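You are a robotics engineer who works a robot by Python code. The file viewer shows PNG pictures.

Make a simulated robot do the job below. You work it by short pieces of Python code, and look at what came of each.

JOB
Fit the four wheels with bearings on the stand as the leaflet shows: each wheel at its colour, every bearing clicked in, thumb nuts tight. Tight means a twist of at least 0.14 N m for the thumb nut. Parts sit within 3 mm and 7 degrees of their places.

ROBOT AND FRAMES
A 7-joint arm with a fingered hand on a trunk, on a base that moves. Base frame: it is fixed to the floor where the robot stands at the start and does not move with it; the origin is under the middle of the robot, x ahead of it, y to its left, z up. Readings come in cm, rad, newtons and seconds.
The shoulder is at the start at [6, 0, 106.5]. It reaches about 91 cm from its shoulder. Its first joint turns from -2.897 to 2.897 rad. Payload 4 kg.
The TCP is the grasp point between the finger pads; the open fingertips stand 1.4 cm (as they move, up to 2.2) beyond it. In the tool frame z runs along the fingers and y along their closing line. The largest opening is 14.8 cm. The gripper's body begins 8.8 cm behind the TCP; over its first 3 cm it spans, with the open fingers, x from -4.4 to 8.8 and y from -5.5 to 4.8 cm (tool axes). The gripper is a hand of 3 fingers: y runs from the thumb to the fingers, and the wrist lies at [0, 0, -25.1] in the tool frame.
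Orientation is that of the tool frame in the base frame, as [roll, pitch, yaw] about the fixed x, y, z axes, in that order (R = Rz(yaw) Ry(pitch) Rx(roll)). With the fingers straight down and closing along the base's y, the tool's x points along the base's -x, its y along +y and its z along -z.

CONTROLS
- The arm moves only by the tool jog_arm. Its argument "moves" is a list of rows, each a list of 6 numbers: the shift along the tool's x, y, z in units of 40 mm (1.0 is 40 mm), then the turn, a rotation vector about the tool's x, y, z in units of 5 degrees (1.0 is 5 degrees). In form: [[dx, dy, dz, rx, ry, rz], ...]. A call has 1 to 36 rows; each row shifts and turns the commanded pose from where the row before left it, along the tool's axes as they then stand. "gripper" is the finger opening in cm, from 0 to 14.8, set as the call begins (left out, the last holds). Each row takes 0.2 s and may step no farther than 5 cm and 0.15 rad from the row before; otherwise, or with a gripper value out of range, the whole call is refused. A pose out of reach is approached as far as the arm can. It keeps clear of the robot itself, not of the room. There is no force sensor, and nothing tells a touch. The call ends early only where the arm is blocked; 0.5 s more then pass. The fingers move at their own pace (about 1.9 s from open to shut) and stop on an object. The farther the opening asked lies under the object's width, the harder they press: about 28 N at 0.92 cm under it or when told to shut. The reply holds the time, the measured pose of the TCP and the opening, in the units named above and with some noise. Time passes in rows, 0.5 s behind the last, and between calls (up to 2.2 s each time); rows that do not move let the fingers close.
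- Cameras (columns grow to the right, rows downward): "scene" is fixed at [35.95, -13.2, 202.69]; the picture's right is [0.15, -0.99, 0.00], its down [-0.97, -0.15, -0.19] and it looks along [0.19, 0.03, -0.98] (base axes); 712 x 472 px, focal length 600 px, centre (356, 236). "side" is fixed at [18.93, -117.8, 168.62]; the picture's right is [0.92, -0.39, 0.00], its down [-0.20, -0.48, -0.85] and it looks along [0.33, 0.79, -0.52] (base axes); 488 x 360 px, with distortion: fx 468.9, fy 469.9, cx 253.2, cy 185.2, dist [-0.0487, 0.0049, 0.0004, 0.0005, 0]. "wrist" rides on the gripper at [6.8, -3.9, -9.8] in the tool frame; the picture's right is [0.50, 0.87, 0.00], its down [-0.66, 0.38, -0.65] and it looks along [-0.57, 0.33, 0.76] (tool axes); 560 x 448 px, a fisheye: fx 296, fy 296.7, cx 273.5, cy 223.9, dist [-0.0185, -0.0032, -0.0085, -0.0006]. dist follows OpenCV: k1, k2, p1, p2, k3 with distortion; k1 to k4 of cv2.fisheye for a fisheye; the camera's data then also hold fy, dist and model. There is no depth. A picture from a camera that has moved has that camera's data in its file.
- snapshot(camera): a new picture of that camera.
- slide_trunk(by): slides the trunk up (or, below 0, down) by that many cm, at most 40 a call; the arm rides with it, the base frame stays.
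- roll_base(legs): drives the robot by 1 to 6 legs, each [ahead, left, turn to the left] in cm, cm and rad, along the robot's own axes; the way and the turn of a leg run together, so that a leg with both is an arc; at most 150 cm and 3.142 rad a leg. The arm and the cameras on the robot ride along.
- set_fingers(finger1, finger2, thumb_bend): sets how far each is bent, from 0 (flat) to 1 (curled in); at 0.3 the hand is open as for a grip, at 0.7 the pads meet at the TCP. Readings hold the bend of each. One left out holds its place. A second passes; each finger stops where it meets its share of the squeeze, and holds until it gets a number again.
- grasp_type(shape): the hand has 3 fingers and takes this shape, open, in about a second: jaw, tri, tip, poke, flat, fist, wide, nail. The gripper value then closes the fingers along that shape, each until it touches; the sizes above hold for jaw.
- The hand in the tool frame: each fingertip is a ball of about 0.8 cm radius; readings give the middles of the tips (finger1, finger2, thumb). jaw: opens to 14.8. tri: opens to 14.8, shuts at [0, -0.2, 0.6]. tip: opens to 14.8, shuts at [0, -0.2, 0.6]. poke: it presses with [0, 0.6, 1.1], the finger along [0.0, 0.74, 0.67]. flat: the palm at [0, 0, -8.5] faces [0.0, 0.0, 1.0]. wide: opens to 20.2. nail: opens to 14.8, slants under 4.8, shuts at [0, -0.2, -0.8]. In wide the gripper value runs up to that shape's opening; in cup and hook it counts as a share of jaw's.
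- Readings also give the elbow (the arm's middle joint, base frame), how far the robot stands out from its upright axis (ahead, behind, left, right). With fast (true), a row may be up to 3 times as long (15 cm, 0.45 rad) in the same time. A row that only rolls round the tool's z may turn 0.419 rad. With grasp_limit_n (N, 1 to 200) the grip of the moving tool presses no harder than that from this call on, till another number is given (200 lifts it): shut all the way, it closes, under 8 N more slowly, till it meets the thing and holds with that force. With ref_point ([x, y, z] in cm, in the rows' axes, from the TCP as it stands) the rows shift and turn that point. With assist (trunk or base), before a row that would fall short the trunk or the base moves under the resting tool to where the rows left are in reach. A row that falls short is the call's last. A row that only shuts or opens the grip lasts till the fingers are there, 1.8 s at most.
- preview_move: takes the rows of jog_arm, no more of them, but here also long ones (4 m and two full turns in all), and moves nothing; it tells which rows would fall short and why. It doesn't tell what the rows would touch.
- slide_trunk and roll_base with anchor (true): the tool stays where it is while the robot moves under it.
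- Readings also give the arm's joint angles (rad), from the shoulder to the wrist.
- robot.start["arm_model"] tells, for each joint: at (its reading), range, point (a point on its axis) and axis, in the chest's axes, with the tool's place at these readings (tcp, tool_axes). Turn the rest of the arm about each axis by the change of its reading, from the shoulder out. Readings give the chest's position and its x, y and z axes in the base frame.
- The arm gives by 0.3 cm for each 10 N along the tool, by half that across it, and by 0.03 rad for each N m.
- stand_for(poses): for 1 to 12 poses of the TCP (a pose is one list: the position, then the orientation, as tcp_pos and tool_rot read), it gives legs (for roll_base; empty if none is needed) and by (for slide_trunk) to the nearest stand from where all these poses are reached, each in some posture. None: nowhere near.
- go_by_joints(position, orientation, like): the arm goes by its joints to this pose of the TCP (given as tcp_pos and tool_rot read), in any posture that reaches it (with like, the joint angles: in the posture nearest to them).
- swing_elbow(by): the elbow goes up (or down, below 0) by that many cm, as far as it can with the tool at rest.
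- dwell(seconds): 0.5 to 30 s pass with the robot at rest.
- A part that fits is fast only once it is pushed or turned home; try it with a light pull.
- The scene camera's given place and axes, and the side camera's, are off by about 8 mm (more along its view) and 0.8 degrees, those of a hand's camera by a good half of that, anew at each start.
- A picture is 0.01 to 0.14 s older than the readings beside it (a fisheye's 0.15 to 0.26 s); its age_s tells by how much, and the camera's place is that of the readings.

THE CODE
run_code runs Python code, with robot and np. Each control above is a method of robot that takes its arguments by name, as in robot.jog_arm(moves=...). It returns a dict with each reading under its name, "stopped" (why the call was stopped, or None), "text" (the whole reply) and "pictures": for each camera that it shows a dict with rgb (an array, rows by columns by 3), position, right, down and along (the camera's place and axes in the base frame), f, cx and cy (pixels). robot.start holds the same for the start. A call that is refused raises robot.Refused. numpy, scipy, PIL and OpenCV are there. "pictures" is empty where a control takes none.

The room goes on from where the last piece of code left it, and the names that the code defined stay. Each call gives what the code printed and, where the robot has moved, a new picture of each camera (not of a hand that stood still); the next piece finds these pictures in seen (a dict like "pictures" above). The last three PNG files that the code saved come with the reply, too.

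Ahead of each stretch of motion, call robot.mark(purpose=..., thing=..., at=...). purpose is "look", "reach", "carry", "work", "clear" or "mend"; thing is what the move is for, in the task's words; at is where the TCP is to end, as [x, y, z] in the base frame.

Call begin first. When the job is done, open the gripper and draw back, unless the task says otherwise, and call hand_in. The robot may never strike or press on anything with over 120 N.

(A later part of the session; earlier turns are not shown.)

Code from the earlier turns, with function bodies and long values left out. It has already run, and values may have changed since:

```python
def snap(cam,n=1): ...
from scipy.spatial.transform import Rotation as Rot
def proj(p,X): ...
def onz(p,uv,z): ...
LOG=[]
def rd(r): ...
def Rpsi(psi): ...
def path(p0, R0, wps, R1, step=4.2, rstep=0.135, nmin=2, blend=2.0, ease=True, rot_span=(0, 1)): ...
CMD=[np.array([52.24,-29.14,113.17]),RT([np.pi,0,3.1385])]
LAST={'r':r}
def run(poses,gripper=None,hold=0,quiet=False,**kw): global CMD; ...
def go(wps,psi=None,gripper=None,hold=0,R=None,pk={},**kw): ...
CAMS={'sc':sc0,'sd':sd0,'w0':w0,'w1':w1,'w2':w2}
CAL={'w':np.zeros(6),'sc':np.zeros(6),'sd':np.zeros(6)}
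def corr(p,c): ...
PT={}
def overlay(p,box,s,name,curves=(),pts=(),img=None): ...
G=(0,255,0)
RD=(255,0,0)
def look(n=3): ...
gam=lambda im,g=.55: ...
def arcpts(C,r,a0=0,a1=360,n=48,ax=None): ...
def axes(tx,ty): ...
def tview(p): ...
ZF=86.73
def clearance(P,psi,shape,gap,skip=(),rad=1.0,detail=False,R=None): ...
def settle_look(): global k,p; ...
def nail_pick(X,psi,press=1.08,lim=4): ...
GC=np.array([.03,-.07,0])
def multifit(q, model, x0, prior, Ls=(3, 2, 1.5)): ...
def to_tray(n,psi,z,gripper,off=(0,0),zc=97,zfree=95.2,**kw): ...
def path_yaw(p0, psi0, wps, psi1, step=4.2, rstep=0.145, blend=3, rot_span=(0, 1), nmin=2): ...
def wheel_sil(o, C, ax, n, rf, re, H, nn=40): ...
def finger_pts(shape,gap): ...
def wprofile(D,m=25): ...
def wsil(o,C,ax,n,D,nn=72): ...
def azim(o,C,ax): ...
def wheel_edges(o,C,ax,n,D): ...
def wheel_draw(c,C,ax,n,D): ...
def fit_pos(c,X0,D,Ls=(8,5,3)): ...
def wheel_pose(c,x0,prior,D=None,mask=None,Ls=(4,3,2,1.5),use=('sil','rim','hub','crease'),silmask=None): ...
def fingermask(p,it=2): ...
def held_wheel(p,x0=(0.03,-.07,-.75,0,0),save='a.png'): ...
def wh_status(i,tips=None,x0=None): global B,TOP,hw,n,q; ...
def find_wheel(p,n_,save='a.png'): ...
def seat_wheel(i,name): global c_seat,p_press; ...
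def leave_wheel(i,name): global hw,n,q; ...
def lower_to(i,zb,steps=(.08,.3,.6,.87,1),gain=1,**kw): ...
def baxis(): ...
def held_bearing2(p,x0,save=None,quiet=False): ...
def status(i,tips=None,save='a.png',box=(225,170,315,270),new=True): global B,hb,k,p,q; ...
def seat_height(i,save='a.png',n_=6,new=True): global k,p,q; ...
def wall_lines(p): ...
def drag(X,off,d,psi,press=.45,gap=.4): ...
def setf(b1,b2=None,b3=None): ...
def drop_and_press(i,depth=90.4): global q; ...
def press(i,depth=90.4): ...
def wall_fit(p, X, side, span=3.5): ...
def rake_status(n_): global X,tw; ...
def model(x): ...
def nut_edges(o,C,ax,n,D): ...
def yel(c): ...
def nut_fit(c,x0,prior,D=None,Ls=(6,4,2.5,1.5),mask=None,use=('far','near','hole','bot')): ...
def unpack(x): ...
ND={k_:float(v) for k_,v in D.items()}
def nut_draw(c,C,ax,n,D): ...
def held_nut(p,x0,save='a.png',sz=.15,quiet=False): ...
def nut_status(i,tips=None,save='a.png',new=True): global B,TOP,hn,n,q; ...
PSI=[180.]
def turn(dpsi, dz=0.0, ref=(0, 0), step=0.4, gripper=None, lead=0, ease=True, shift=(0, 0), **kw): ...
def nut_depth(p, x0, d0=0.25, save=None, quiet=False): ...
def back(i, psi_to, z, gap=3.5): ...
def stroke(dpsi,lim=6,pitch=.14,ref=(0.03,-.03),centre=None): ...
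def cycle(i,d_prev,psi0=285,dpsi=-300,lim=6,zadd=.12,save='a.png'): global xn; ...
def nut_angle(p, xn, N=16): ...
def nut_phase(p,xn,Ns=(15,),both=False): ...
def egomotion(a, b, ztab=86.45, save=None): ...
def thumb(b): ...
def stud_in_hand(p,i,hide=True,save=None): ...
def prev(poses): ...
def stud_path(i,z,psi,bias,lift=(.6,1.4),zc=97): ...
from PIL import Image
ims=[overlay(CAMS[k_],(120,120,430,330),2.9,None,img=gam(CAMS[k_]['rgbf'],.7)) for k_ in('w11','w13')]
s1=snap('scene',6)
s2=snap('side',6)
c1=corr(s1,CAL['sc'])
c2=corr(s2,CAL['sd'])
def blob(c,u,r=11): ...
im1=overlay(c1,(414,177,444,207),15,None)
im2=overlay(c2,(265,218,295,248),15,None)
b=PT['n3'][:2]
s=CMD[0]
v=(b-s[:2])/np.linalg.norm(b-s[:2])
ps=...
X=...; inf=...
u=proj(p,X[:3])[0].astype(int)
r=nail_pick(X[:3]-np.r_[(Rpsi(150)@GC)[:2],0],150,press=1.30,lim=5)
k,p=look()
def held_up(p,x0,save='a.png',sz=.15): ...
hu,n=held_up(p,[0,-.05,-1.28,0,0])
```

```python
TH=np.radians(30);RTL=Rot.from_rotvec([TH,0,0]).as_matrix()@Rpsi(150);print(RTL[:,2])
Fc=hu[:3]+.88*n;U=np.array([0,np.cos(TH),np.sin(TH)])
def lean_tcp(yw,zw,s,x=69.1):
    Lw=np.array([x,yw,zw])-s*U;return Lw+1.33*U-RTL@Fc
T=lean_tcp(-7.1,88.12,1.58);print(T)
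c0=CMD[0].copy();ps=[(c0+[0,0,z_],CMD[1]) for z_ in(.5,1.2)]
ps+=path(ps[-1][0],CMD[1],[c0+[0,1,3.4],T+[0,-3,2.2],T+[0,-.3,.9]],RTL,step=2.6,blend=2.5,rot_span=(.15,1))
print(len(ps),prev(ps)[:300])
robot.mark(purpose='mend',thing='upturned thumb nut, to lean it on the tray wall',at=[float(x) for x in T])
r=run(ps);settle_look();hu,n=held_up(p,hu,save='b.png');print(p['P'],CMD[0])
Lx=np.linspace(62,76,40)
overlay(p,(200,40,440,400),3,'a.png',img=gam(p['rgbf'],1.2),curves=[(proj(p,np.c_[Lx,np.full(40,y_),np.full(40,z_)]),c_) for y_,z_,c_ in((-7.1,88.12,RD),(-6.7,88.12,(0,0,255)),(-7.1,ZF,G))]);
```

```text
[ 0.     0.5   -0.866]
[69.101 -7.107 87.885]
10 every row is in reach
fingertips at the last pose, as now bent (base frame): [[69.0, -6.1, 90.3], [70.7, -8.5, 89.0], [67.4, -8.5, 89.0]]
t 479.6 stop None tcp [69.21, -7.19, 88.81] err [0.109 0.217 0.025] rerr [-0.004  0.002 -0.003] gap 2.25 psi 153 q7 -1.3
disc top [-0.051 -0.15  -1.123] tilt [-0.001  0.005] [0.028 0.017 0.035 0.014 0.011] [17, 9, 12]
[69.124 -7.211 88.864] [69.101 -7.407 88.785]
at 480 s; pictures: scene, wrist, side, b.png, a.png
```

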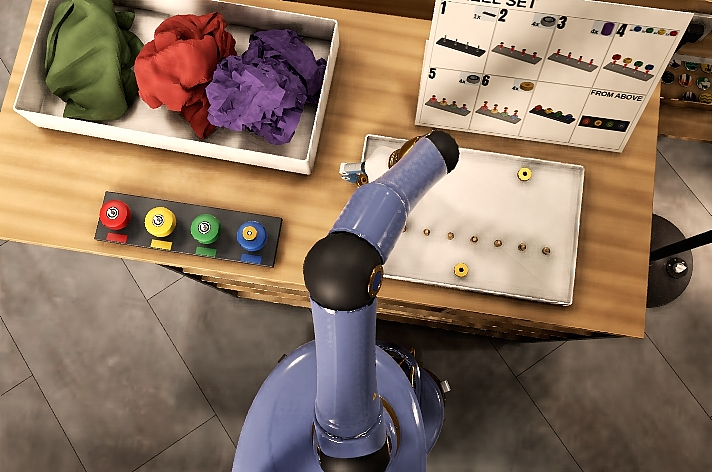

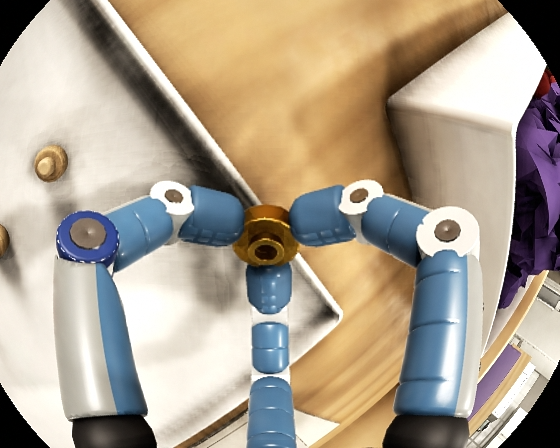

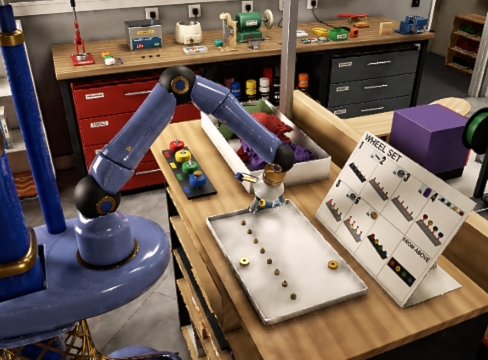

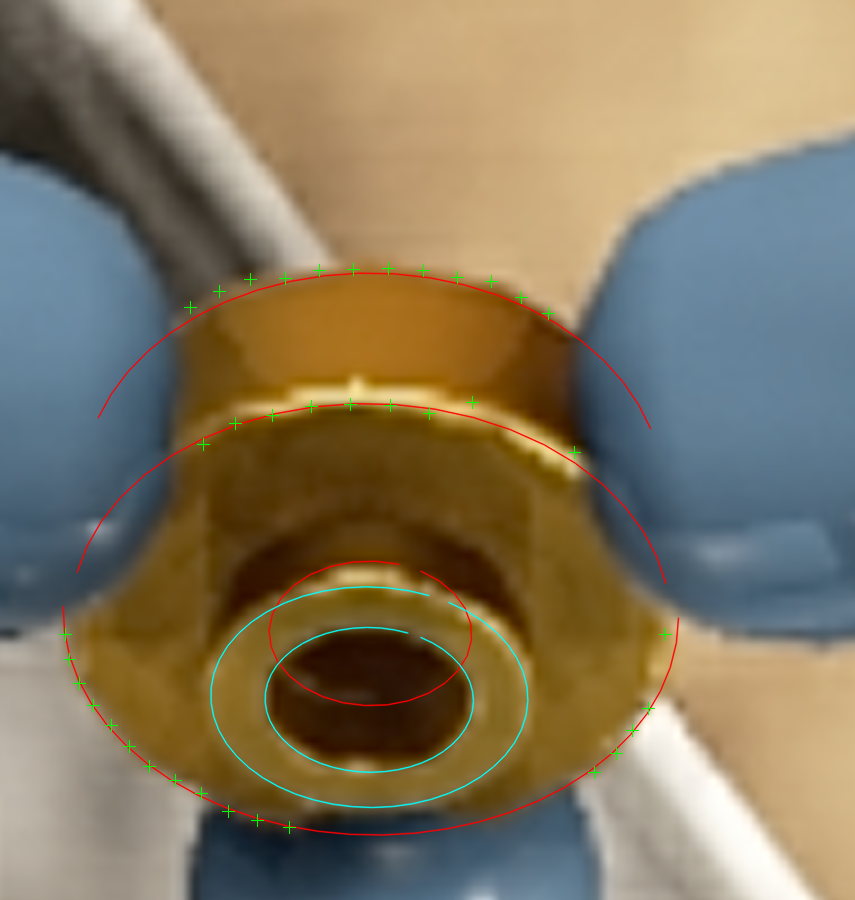

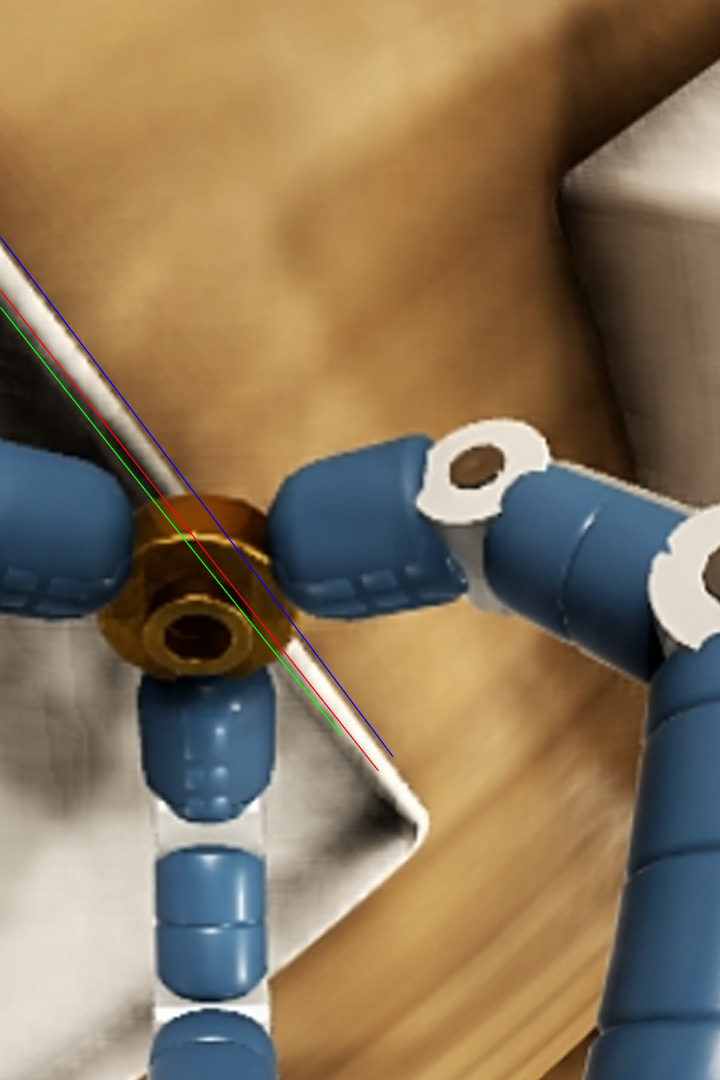

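```python
Fc=hu[:3]+.88*n;T=lean_tcp(-7.16,88.12,1.6);print(T,p['P'])
CMD[0]=p['P'].copy();c0=CMD[0].copy()
r=run([(c0+(T-c0)*u_,CMD[1]) for u_ in(.45,.8,1)])
settle_look();hu,n=held_up(p,hu,save='b.png')
Fw=p['P']+p['R']@(hu[:3]+.88*n);nw=p['R']@n;Uw=np.array([0,-nw[2],nw[1]]);Wl=np.array([Fw[0],-7.16,88.12])
print('P',p['P'],'face centre',Fw,'normal',nw,'gap to edge',(Wl-Fw)@nw,'s',1.33+(Wl-Fw)@Uw,'low edge over floor',(Fw-1.33*Uw)[2]-ZF)
overlay(p,(140,100,400,360),3.5,'a.png',img=gam(p['rgbf'],1.),curves=[(proj(p,np.c_[Lx,np.full(40,y_),np.full(40,z_)]),c_) for y_,z_,c_ in((-7.16,88.12,RD),(-6.76,88.12,(0,0,255)),(-7.16,ZF,G))]);
```

```text
[69.206 -7.173 87.832] [69.124 -7.211 88.864]
t 481.2 stop None tcp [68.98, -7.24, 87.8] err [-0.226 -0.067 -0.032] rerr [-0.002 -0.001 -0.006] gap 2.27 psi 153 q7 -1.319
disc top [-0.124 -0.14  -1.077] tilt [-0.015  0.007] [0.029 0.017 0.037 0.015 0.011] [16, 9, 12]
P [69.029 -7.253 87.741] face centre [68.977 -7.494 87.83 ] normal [ 0.012  0.51  -0.86 ] gap to edge -0.07931738194275692 s 1.7648243452277268 low edge over floor 0.42244571070496306
at 482 s; pictures: scene, wrist, side, b.png, a.png
```

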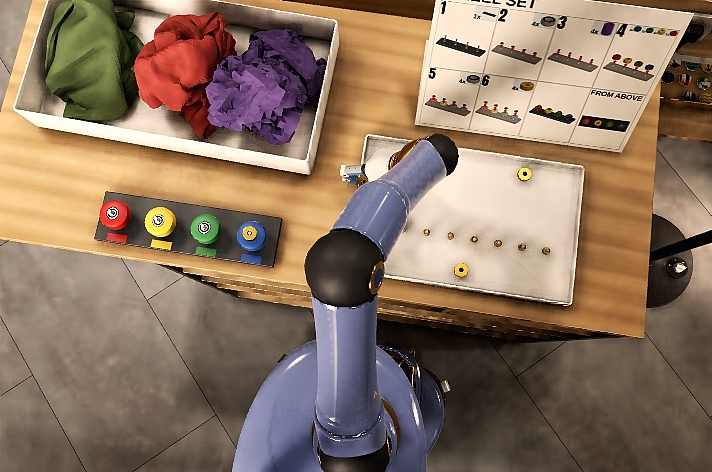

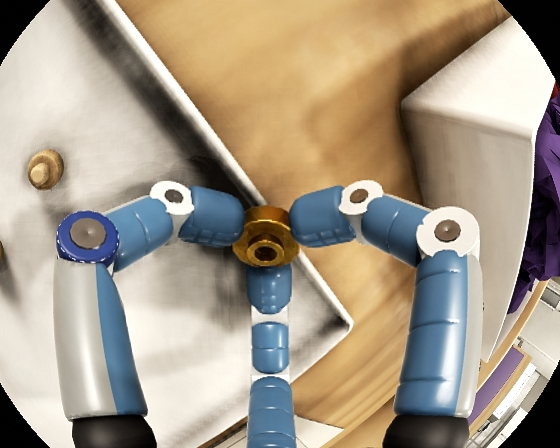

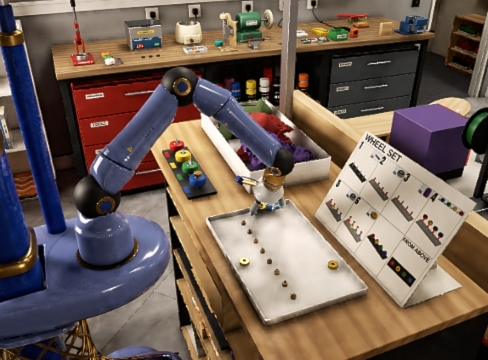

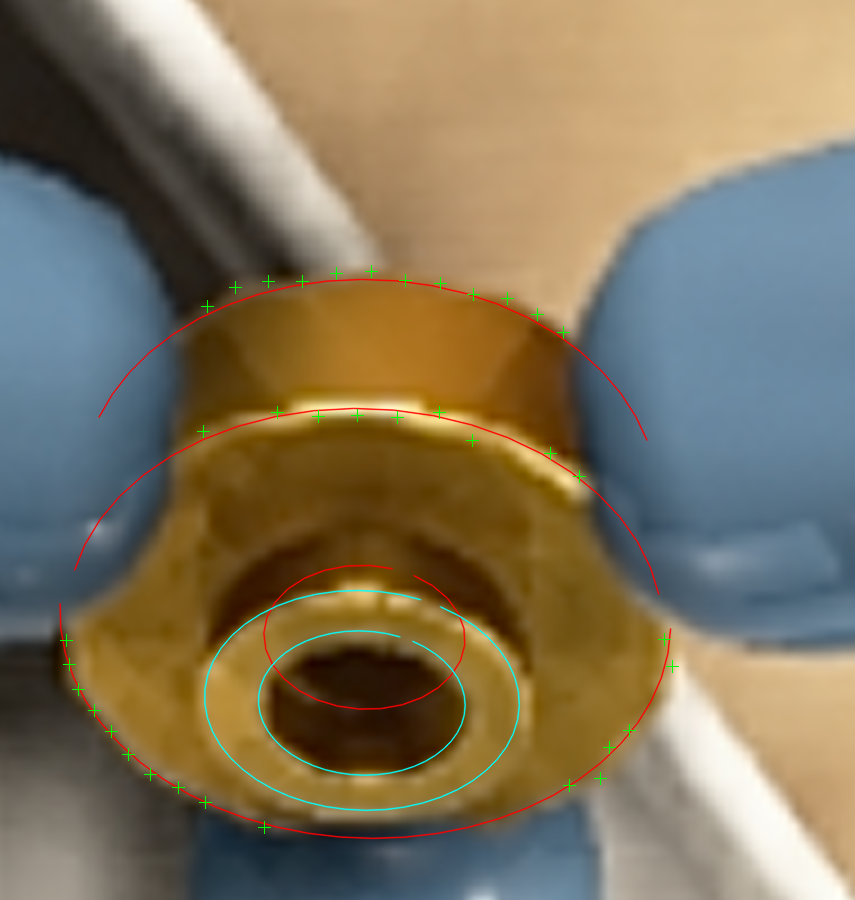

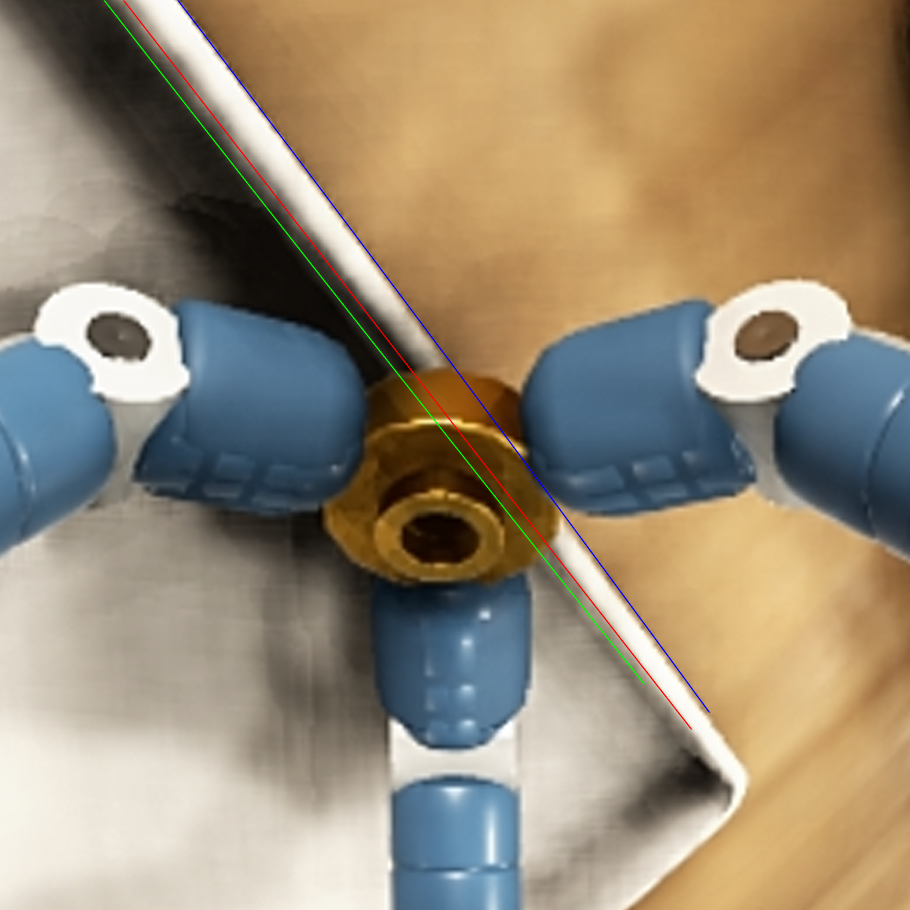

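```python
r=run([(CMD[0]+[0,.08,.12],CMD[1])],quiet=True)
r=run([],gripper=3.15,hold=2,grasp_limit_n=5)
settle_look();print(p['P'],LAST['r']['finger_gap'])
overlay(p,(190,140,350,320),5,'a.png',img=gam(p['rgbf'],.8),curves=[(proj(p,np.c_[Lx,np.full(40,y_),np.full(40,z_)]),c_) for y_,z_,c_ in((-7.16,88.12,RD),(-6.76,88.12,(0,0,255)),(-7.16,ZF,G))]);
```

```text
t 484.1 stop None tcp [69.05, -7.14, 87.79] err [-0.156 -0.047 -0.162] rerr [-0.002 -0.001 -0.006] gap 3.15 psi 153 q7 -1.318
[69.054 -7.109 87.737] 3.16
at 485 s; pictures: scene, wrist, side, a.png
```

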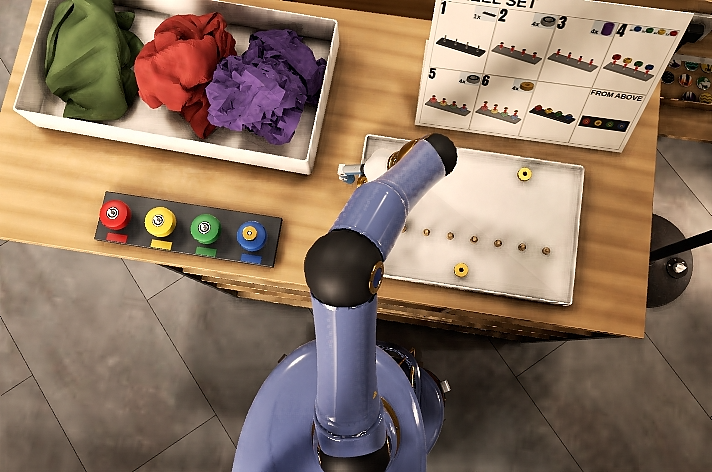

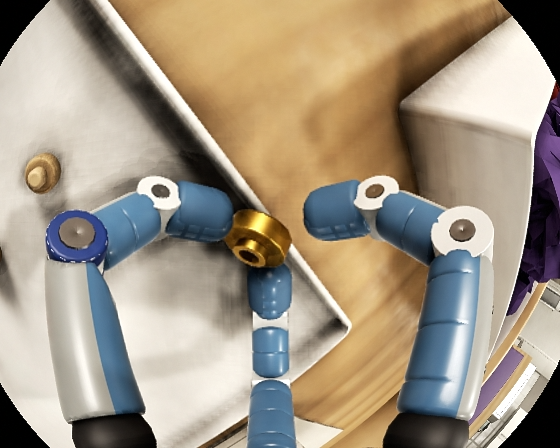

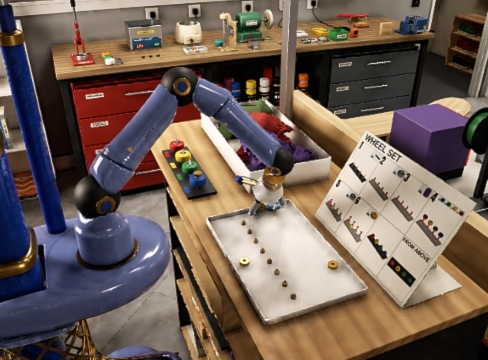

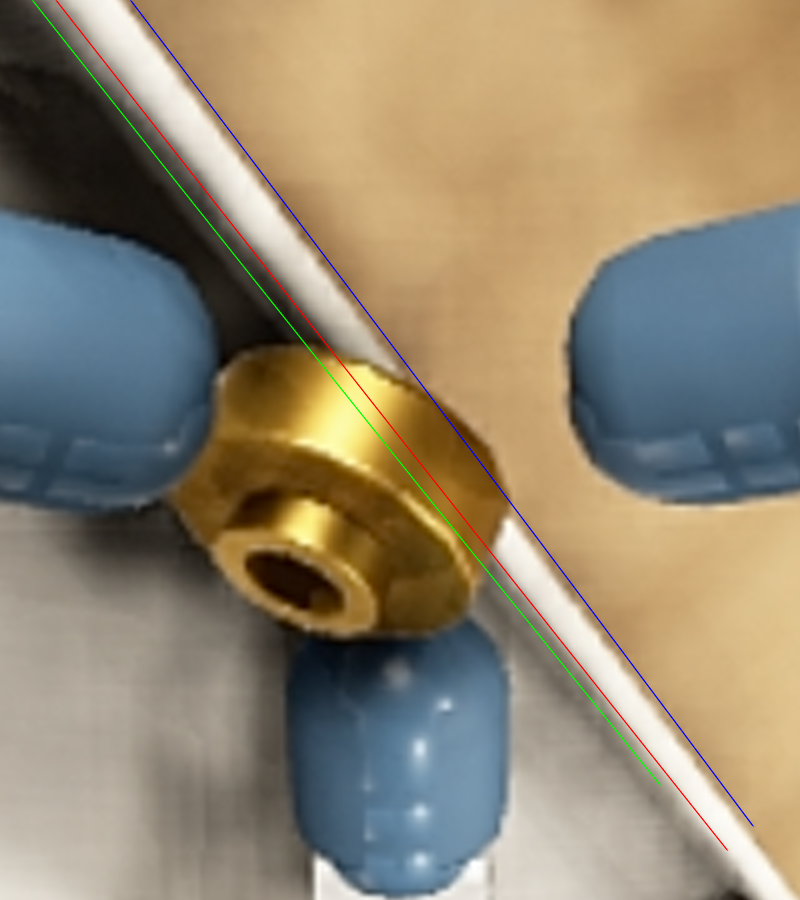

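```python
def lean_fit(p,x0,save='a.png',box=(215,175,320,285)):
    x0=np.array(x0,float);m=fingermask(p);best=None
    def model(x):
        ax,nb=axes(x[3],x[4]);o=p['position'];C=x[:3];a=azim(o,C,ax);Cb=C+.41*nb;ab=azim(o,Cb,ax)
        return [([(arcpts(C,1.32,a-100,a+100,30,ax),0)],p['rgbf'],m,6,.5),([(arcpts(C,1.32,a+110,a+250,20,ax),0)],p['rgbf'],m,6,.7),([(arcpts(C-.87*nb,1.32,a+105,a+255,24,ax),0)],p['rgbf'],m,6,.5),([(arcpts(Cb,.44,n=24,ax=ax),0)],p['rgbf'],m,6,.5)]
    for da in(-.15,0,.15):
        for dy in(-.15,0,.15):
            x,inf=multifit(p,model,x0+[0,dy,0,da,0],lambda x:np.r_[(x[:3]-x0[:3])/.3,x[4]/.15],Ls=(5,3,2,1.5))
            sc=sum(inf['n'])-inf['cost']
            if best is None or sc>best[0]: best=(sc,x,inf)
    sc,x,inf=best;ax,nb=axes(x[3],x[4])
    overlay(p,box,8,save,img=gam(p['rgbf'],.8),curves=[(proj(p,m_[0][0][0][0]),RD) for m_ in model(x)]+[(proj(p,arcpts(x[:3]+.41*nb,.67,ax=ax)[0]),(0,255,255))],pts=[(e,G) for e in inf['E']])
    F=x[:3]-.88*nb;u_=np.array([0,0,1.])-nb[2]*nb;u_/=np.linalg.norm(u_)
    print('fit',x,'lean %.0f'%np.degrees(np.arccos(nb[2])),inf['n'],inf['sd'],'\nlow edge',F-1.33*u_,'high edge',F+1.33*u_)
    return x
ph=np.radians(50);F0=np.array([69.0,-7.16-1.39/np.tan(ph)+1.33*np.cos(ph),ZF+1.33*np.sin(ph)])
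XL=lean_fit(p,np.r_[F0+.88*np.array([0,-np.sin(ph),np.cos(ph)]),ph,0])
print([p['P']+p['R']@np.array(t_) for t_ in LAST['r']['fingertips']])
```

```text
fit [68.846 -8.231 88.338  0.982  0.007] lean 56 [20, 17, 21, 24] [0.022 0.003 0.03  0.006 0.007] 
low edge [68.846 -8.238 86.743] high edge [68.836 -6.76  88.955]
[array([69.067, -5.491, 89.68 ]), array([71.086, -8.513, 87.939]), array([67.009, -8.54 , 87.857])]
at 485 s; pictures: a.png
```

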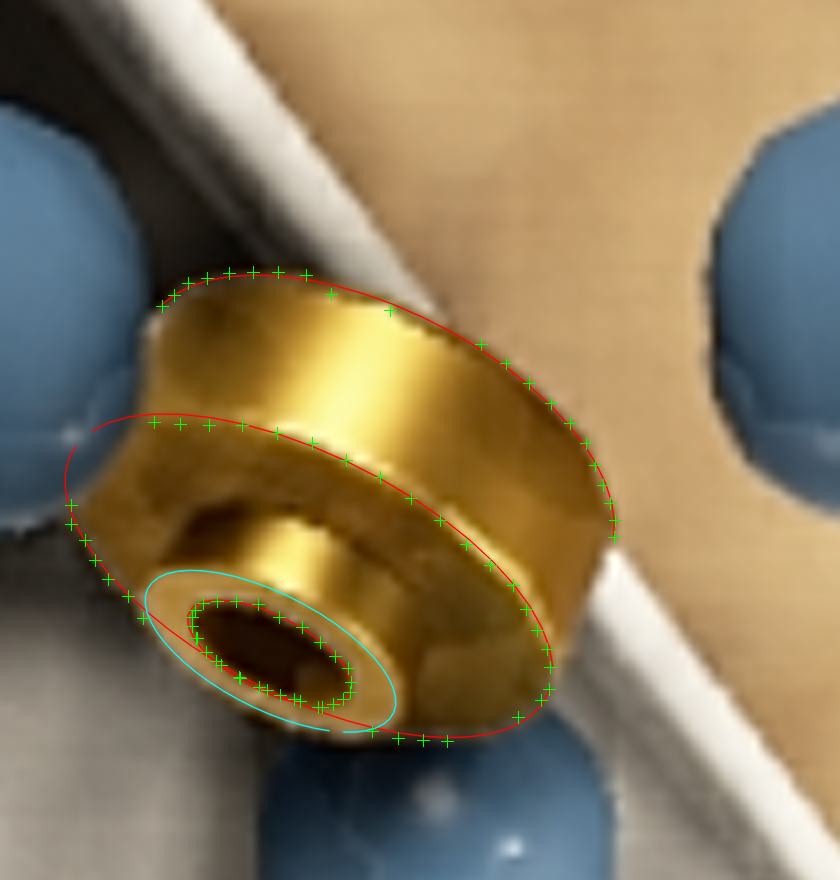

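```python
CMD[0]=p['P']+np.array([.08,0,.1])   # the aim stands a little above the measured place
tipT=np.array([.866*3.08,.5*3.08,-.83])
def hookpose(y,z,th,x=68.84):
    R=Rot.from_rotvec([np.radians(th),0,0]).as_matrix()@Rpsi(150);return (np.array([x,y,z])-R@tipT,R)
ps=[hookpose(-4.95,89.95,26,69.05),hookpose(-5.1,89.55,19,68.98),hookpose(-5.3,89.15,11,68.9),hookpose(-5.48,88.8,4),hookpose(-5.55,88.65,0)]
kn=np.array([-.866*5.1,.5*5.1,-1.5])
for P_,R_ in [tuple(CMD)]+ps: print(P_,'knuckle z',(P_+R_@kn)[2]-ZF)
r=run(ps,gripper=4.55,grasp_limit_n=10)
settle_look();print(p['P'],[p['P']+p['R']@np.array(t_) for t_ in LAST['r']['fingertips']])
XL=lean_fit(p,XL,box=(240,170,370,310))
```

```text
[69.134 -7.109 87.837] knuckle z 1.1310871136517875
[69.05  -7.354 87.854] knuckle z 1.354241345026594
[68.98  -7.742 87.762] knuckle z 1.6206073261621583
[68.9   -8.165 87.748] knuckle z 2.0034699074304427
[68.84  -8.495 87.757] knuckle z 2.345651520053778
[68.84 -8.63 87.82] knuckle z 2.5900000000000034
t 486.1 stop None tcp [68.89, -8.6, 87.81] err [ 0.05  0.03 -0.01] rerr [-0.002 -0.002 -0.004] gap 4.71 psi 150 q7 -0.888
[68.809 -8.525 87.793] [array([68.836, -5.533, 88.656]), array([ 71.535, -10.026,  88.591]), array([ 66.223, -10.026,  88.522])]
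fit [68.913 -8.038 88.315  0.963 -0.001] lean 55 [21, 17, 19, 22] [0.026 0.013 0.032 0.005 0.005] 
low edge [68.913 -8.075 86.721] high edge [68.915 -6.556 88.904]
at 487 s; pictures: scene, wrist, side, a.png
```

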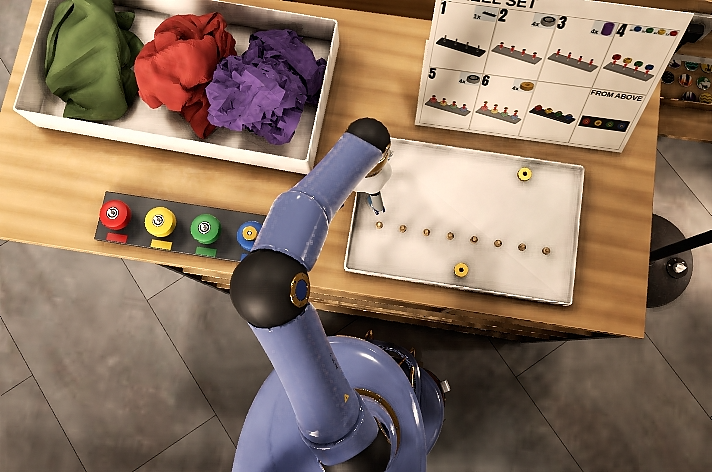

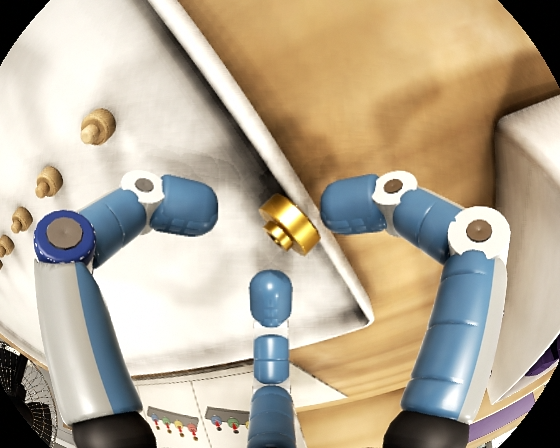

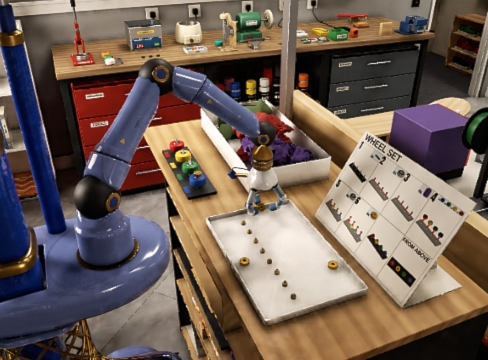

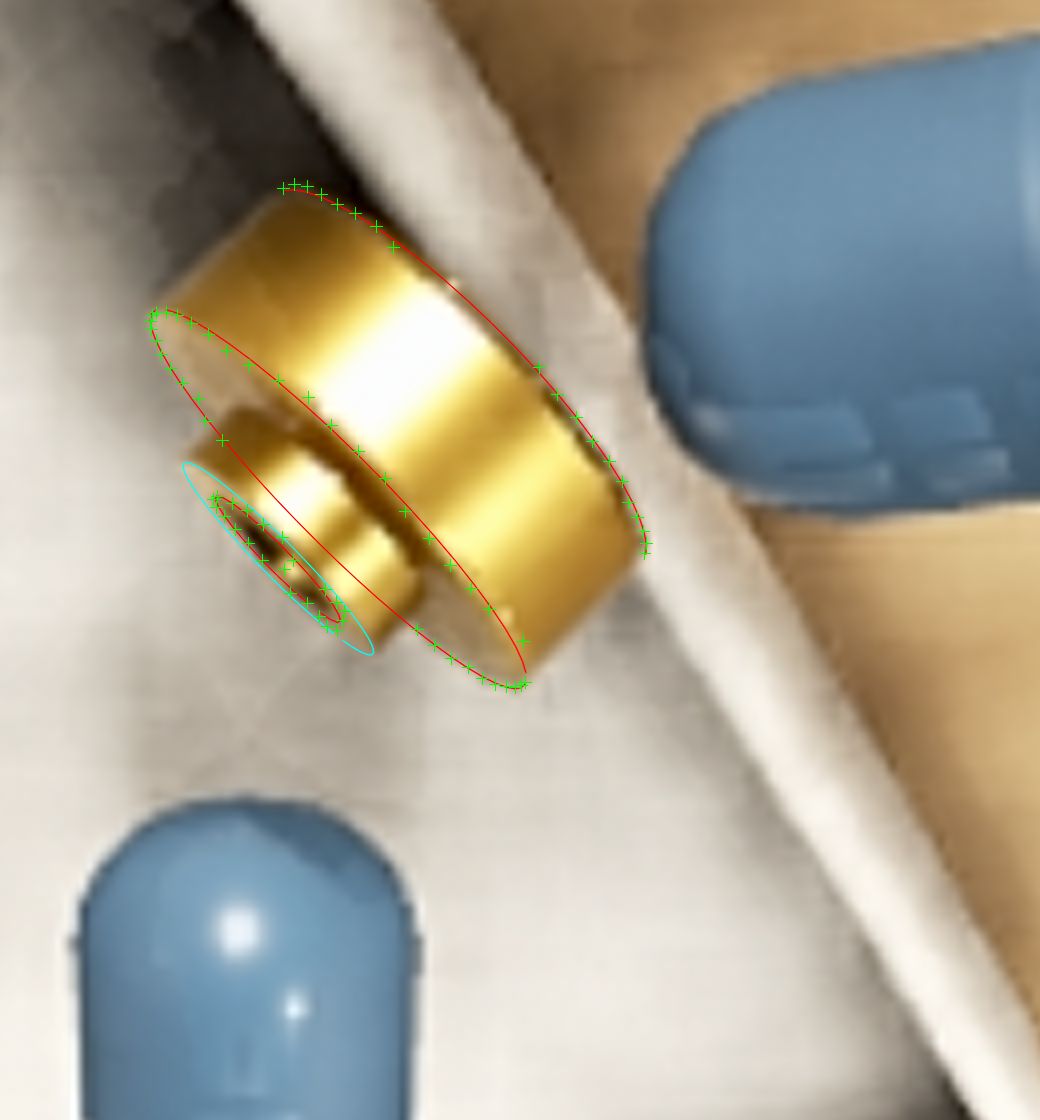

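```python
c0=CMD[0].copy()
ps=[(c0+[.07,dy,dz],CMD[1]) for dy,dz in((-.17,.22),(-.42,.4),(-.8,.48),(-1.25,.48),(-1.75,.44),(-2.25,.42),(-2.7,.42),(-3.05,.42))]
robot.mark(purpose='mend',thing='upturned thumb nut, to tip it over',at=[float(x) for x in ps[-1][0]])
r=run(ps);settle_look();print(p['P'])
overlay(p,(170,120,400,330),4,'a.png',img=gam(p['rgbf'],.8));
```

```text
t 488.5 stop None tcp [68.8, -11.46, 88.11] err [-0.11  0.22 -0.13] rerr [-0.001  0.    -0.004] gap 4.71 psi 150 q7 -0.96
[ 68.828 -11.426  88.101]
at 489 s; pictures: scene, wrist, side, a.png
```

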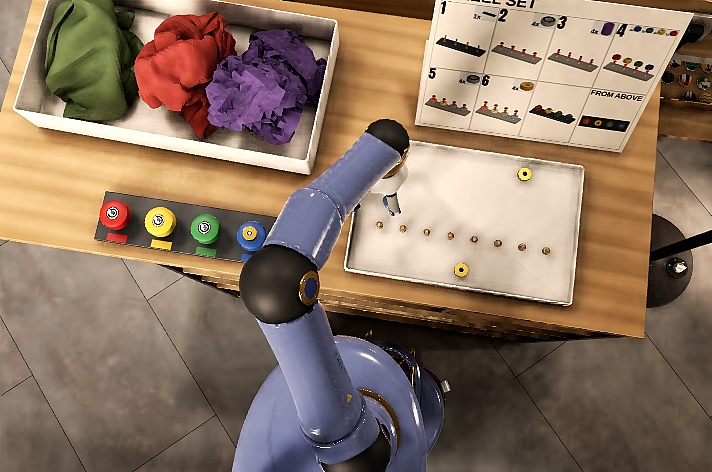

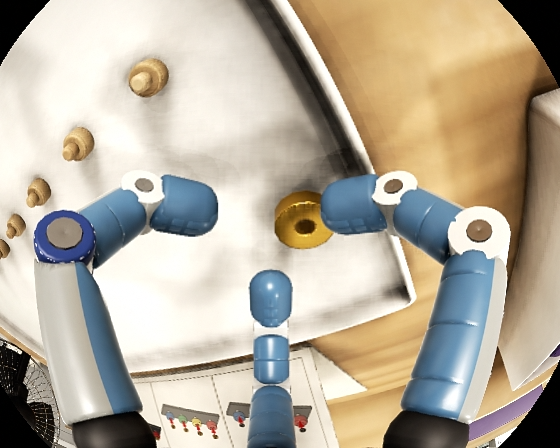

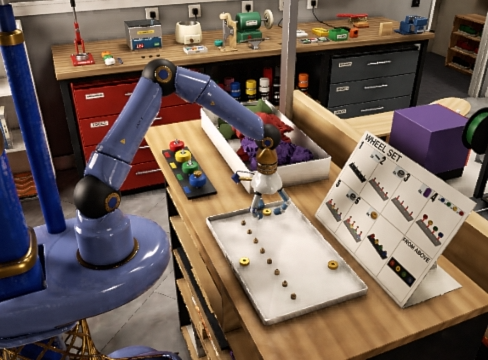

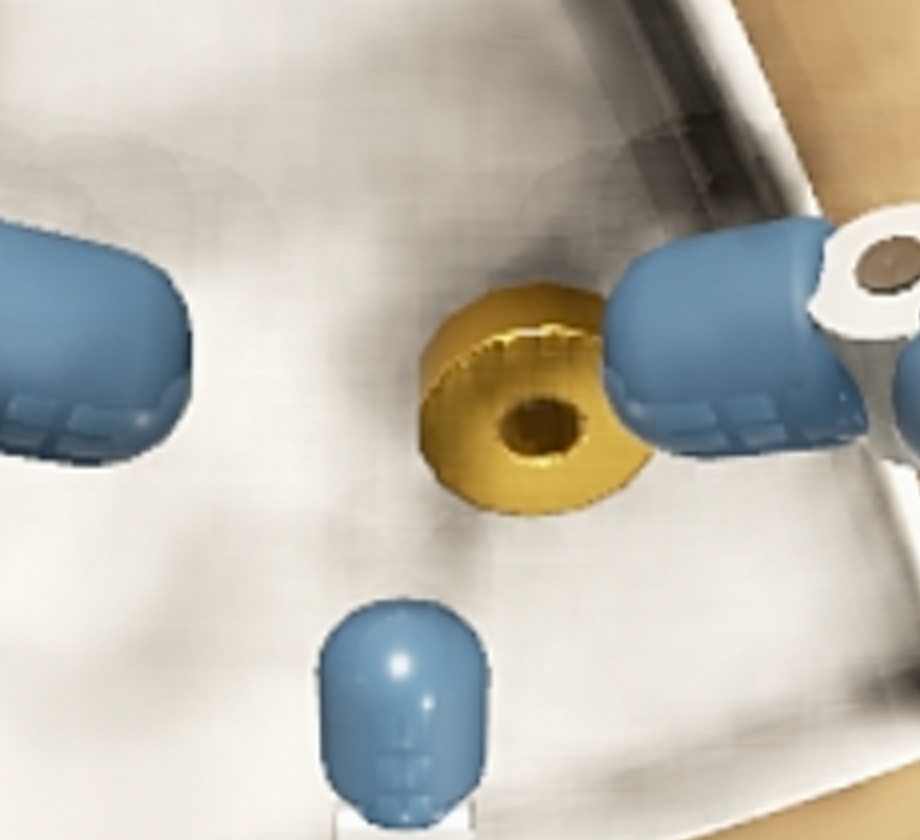

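```python
X,inf=nut_fit(p,np.r_[68.9,-9.9,88.02,0,0],lambda x:[(x[2]-88.02)/.07,x[3]/.05,x[4]/.05],mask=fingermask(p),Ls=(9,6,4,2.5,1.5))
print(X,inf['n']);PT['n3']=X[:3].copy()
for ps_ in(90,150,210): print(ps_,clearance(np.r_[X[:2],88.1],ps_,'jaw',3.6,skip=('n3',),detail=True))
CMD[0]=p['P']+np.array([0,-.1,.08])
robot.mark(purpose='reach',thing='thumb nut for the green wheel',at=[float(X[0]),float(X[1]),88.1])
r=go([CMD[0]+[0,0,1.5],np.r_[X[:2],91.5]],psi=175)
r=robot.grasp_type(shape='jaw');LOG.append(dict(rd(r),cmd=(CMD[0].copy(),CMD[1].copy())))
r=go([np.r_[X[:2],90.6]],psi=210,gripper=3.6,pk=dict(nmin=7),grasp_limit_n=20);PSI[0]=210.
settle_look()
X,inf=nut_fit(p,np.r_[PT['n3'],0,0],lambda x:[(x[2]-88.02)/.15,x[3]/.001,x[4]/.001],mask=fingermask(p))
print(X,inf['n'],inf['sd'],'P',p['P'],CMD[0],LAST['r']['finger_gap']);print(prev([tuple(CMD)]))
u=proj(p,X[:3])[0].astype(int)
overlay(p,(u[0]-45,u[1]-45,u[0]+45,u[1]+45),8,'a.png',img=gam(p['rgbf'],.7),pts=[(e,G) for e in inf['E']]);
```

```text
[69.05  -9.822 87.991  0.123  0.123] [10, 15, 6, 1]
90 [(np.float64(-0.08), 'wallL'), (np.float64(5.02), 'peg0'), (np.float64(5.13), 'wallB'), (np.float64(7.19), 'peg1')]
150 [(np.float64(-1.0), 'wallL'), (np.float64(3.26), 'peg0'), (np.float64(5.13), 'wallB'), (np.float64(5.33), 'peg1')]
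210 [(np.float64(-0.08), 'wallL'), (np.float64(5.02), 'peg0'), (np.float64(5.13), 'wallB'), (np.float64(7.19), 'peg1')]
t 490.3 stop None tcp [69.22, -10.03, 91.55] err [ 0.17  -0.208  0.05 ] rerr [-0.002 -0.001 -0.002] gap 4.71 psi 175 q7 -1.257
t 493.1 stop None tcp [69.08, -10.0, 90.58] err [ 0.03  -0.178 -0.02 ] rerr [-0.002 -0.003 -0.007] gap 4.87 psi 210 q7 -1.796
[69.343 -9.756 87.684  0.     0.   ] [18, 7, 9, 4] [0.036 0.022 0.057 0.001 0.001] P [69.156 -9.991 90.504] [69.05  -9.822 90.6  ] 3.64
every row is in reach
fingertips at the last pose, as now bent (base frame): [[67.0, -8.8, 90.0], [71.2, -8.8, 90.0], [69.1, -12.7, 90.0]]
at 494 s; pictures: scene, wrist, side, a.png
```

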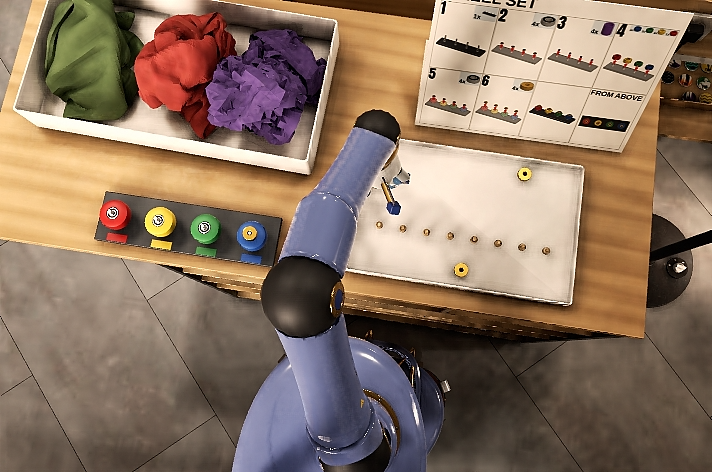

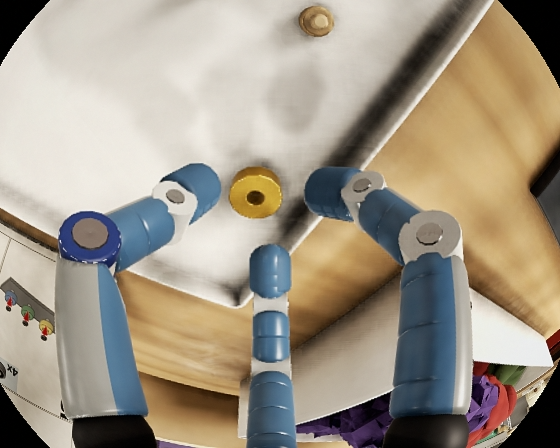

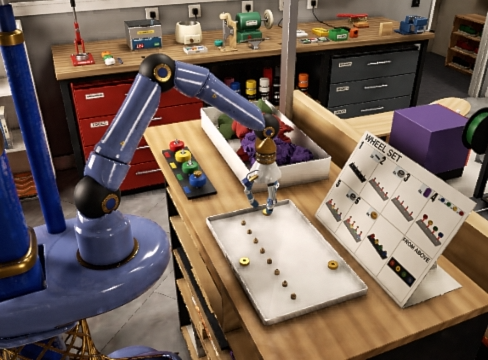

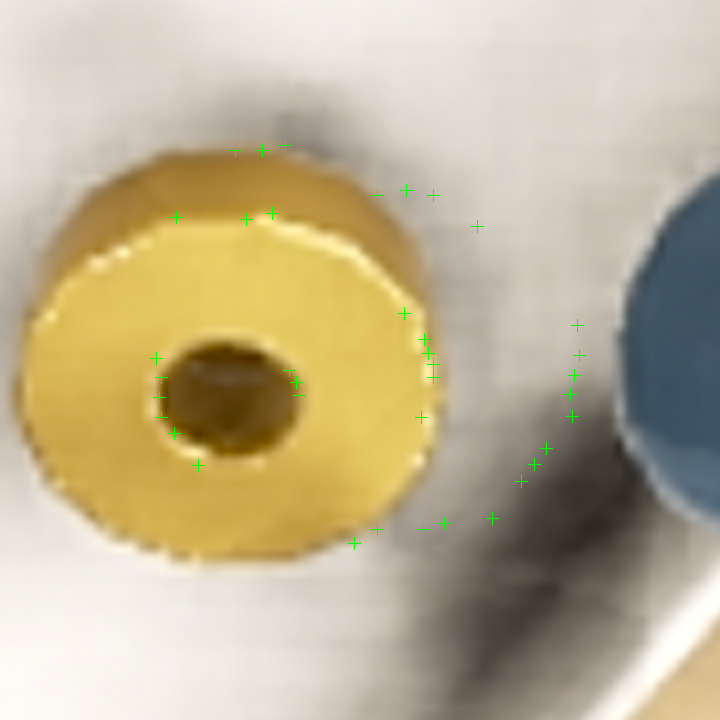

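```python
def find_nut(p,guess,save='a.png'):
    u=proj(p,np.array(guess))[0];a=p['rgbf'];yy,xx=np.mgrid[:448,:560]
    m=(np.hypot(xx-u[0],yy-u[1])<48)&(a[...,0]-a[...,2]>45)&(a[...,1]>.55*a[...,0])
    from scipy.ndimage import label,binary_fill_holes
    lb,nl=label(m);j=1+np.argmax([(lb==j_).sum() for j_ in range(1,nl+1)]);m=binary_fill_holes(lb==j)
    x0=onz(p,np.array([[xx[m].mean(),yy[m].mean()]]),88.02-.42)[0];x0[2]=88.02
    X,inf=nut_fit(p,np.r_[x0,0,0],lambda x:[(x[2]-88.02)/.15,x[3]/.001,x[4]/.001],mask=fingermask(p),Ls=(4,2.5,1.5))
    print('nut',X[:3],inf['n'],inf['sd'][:3],'P',p['P'],'rel',X[:3]-p['P'])
    u=proj(p,X[:3])[0].astype(int)
    overlay(p,(u[0]-45,u[1]-45,u[0]+45,u[1]+45),6,save,img=gam(p['rgbf'],.7),pts=[(e,G) for e in inf['E']]);return X
X=find_nut(p,PT['n3']);PT['n3']=X[:3].copy()
yw,inf=wall_fit(p,np.r_[X[0]-3,X[1],87.43],1,span=3)
print(clearance(np.r_[X[:2],88.1],210,'jaw',3.6,skip=('n3',),detail=True))
print([(d['clock'],d['finger_gap'],d['tcp_pos'],d['fingertips']) for d in LOG if d.get('shape')=='jaw' and 370<d['clock']<410 and d['tcp_pos'][2]<89])
```

```text
nut [ 69.833 -10.456  87.875] [30, 21, 28, 22] [0.02  0.009 0.032] P [69.156 -9.991 90.504] rel [ 0.677 -0.465 -2.629]
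outer wall edge y [-6.872] 20 0.13237313740766987
[(np.float64(0.52), 'wallL'), (np.float64(4.41), 'wallB'), (np.float64(5.22), 'peg0'), (np.float64(7.72), 'peg1')]
[(383.3, 3.79, [55.36, -11.9, 88.08], [[2.4, 1.27, 0.62], [-2.22, 1.24, 0.53], [0.08, -2.73, 0.54]]), (384.6, 2.17, [55.36, -11.88, 88.09], [[1.71, 0.91, 0.54], [-1.54, 0.95, 0.6], [-0.01, -1.77, 0.61]]), (385.1, 2.2, [55.37, -11.88, 88.09], [[1.79, 0.99, 0.51], [-1.54, 0.95, 0.6], [0.07, -1.81, 0.51]])]
at 494 s; pictures: a.png
```

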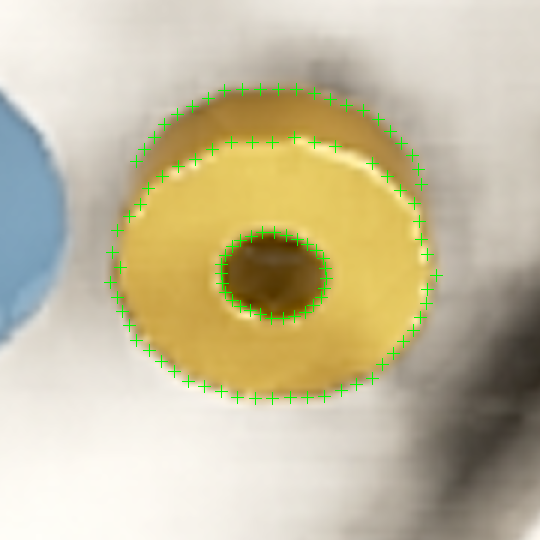

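```python
CMD[0]=p['P'].copy()
robot.mark(purpose='reach',thing='thumb nut for the green wheel',at=[float(X[0]),float(X[1]),float(X[2]+.05)])
c0=CMD[0].copy();t=np.r_[X[:2],X[2]+.04]
run([(np.r_[c0[:2]+(t-c0)[:2]*a_,c0[2]+(t-c0)[2]*u_],Rpsi(210)) for a_,u_ in((.7,.15),(1,.45),(1,.8),(1,.95),(1,1))])
r=run([],gripper=0,hold=1,grasp_limit_n=10);settle_look();print(LAST['r']['finger_gap'],LAST['r']['fingertips'])
hn,n=held_nut(p,[0,-.05,.1,0,0]);print(p['P'],CMD[0])
```

```text
t 495.1 stop None tcp [69.63, -10.33, 88.03] err [-0.203  0.126  0.115] rerr [-0.002 -0.003 -0.008] gap 3.64 psi 210 q7 -1.834
t 496.6 stop None tcp [69.61, -10.33, 88.0] err [-0.223  0.126  0.085] rerr [-0.002 -0.003 -0.008] gap 2.24 psi 210 q7 -1.833
2.24 [[1.52, 0.91, 0.54], [-1.77, 0.97, 0.54], [0.02, -1.75, 0.45]]
nut top [-0.142  0.077  0.11 ] tilt [-0.005 -0.026] sd [0.031 0.018 0.042 0.013 0.013] [17, 10, 28, 9]
[ 69.616 -10.353  88.   ] [ 69.833 -10.456  87.915]
at 497 s; pictures: scene, wrist, side, a.png
```

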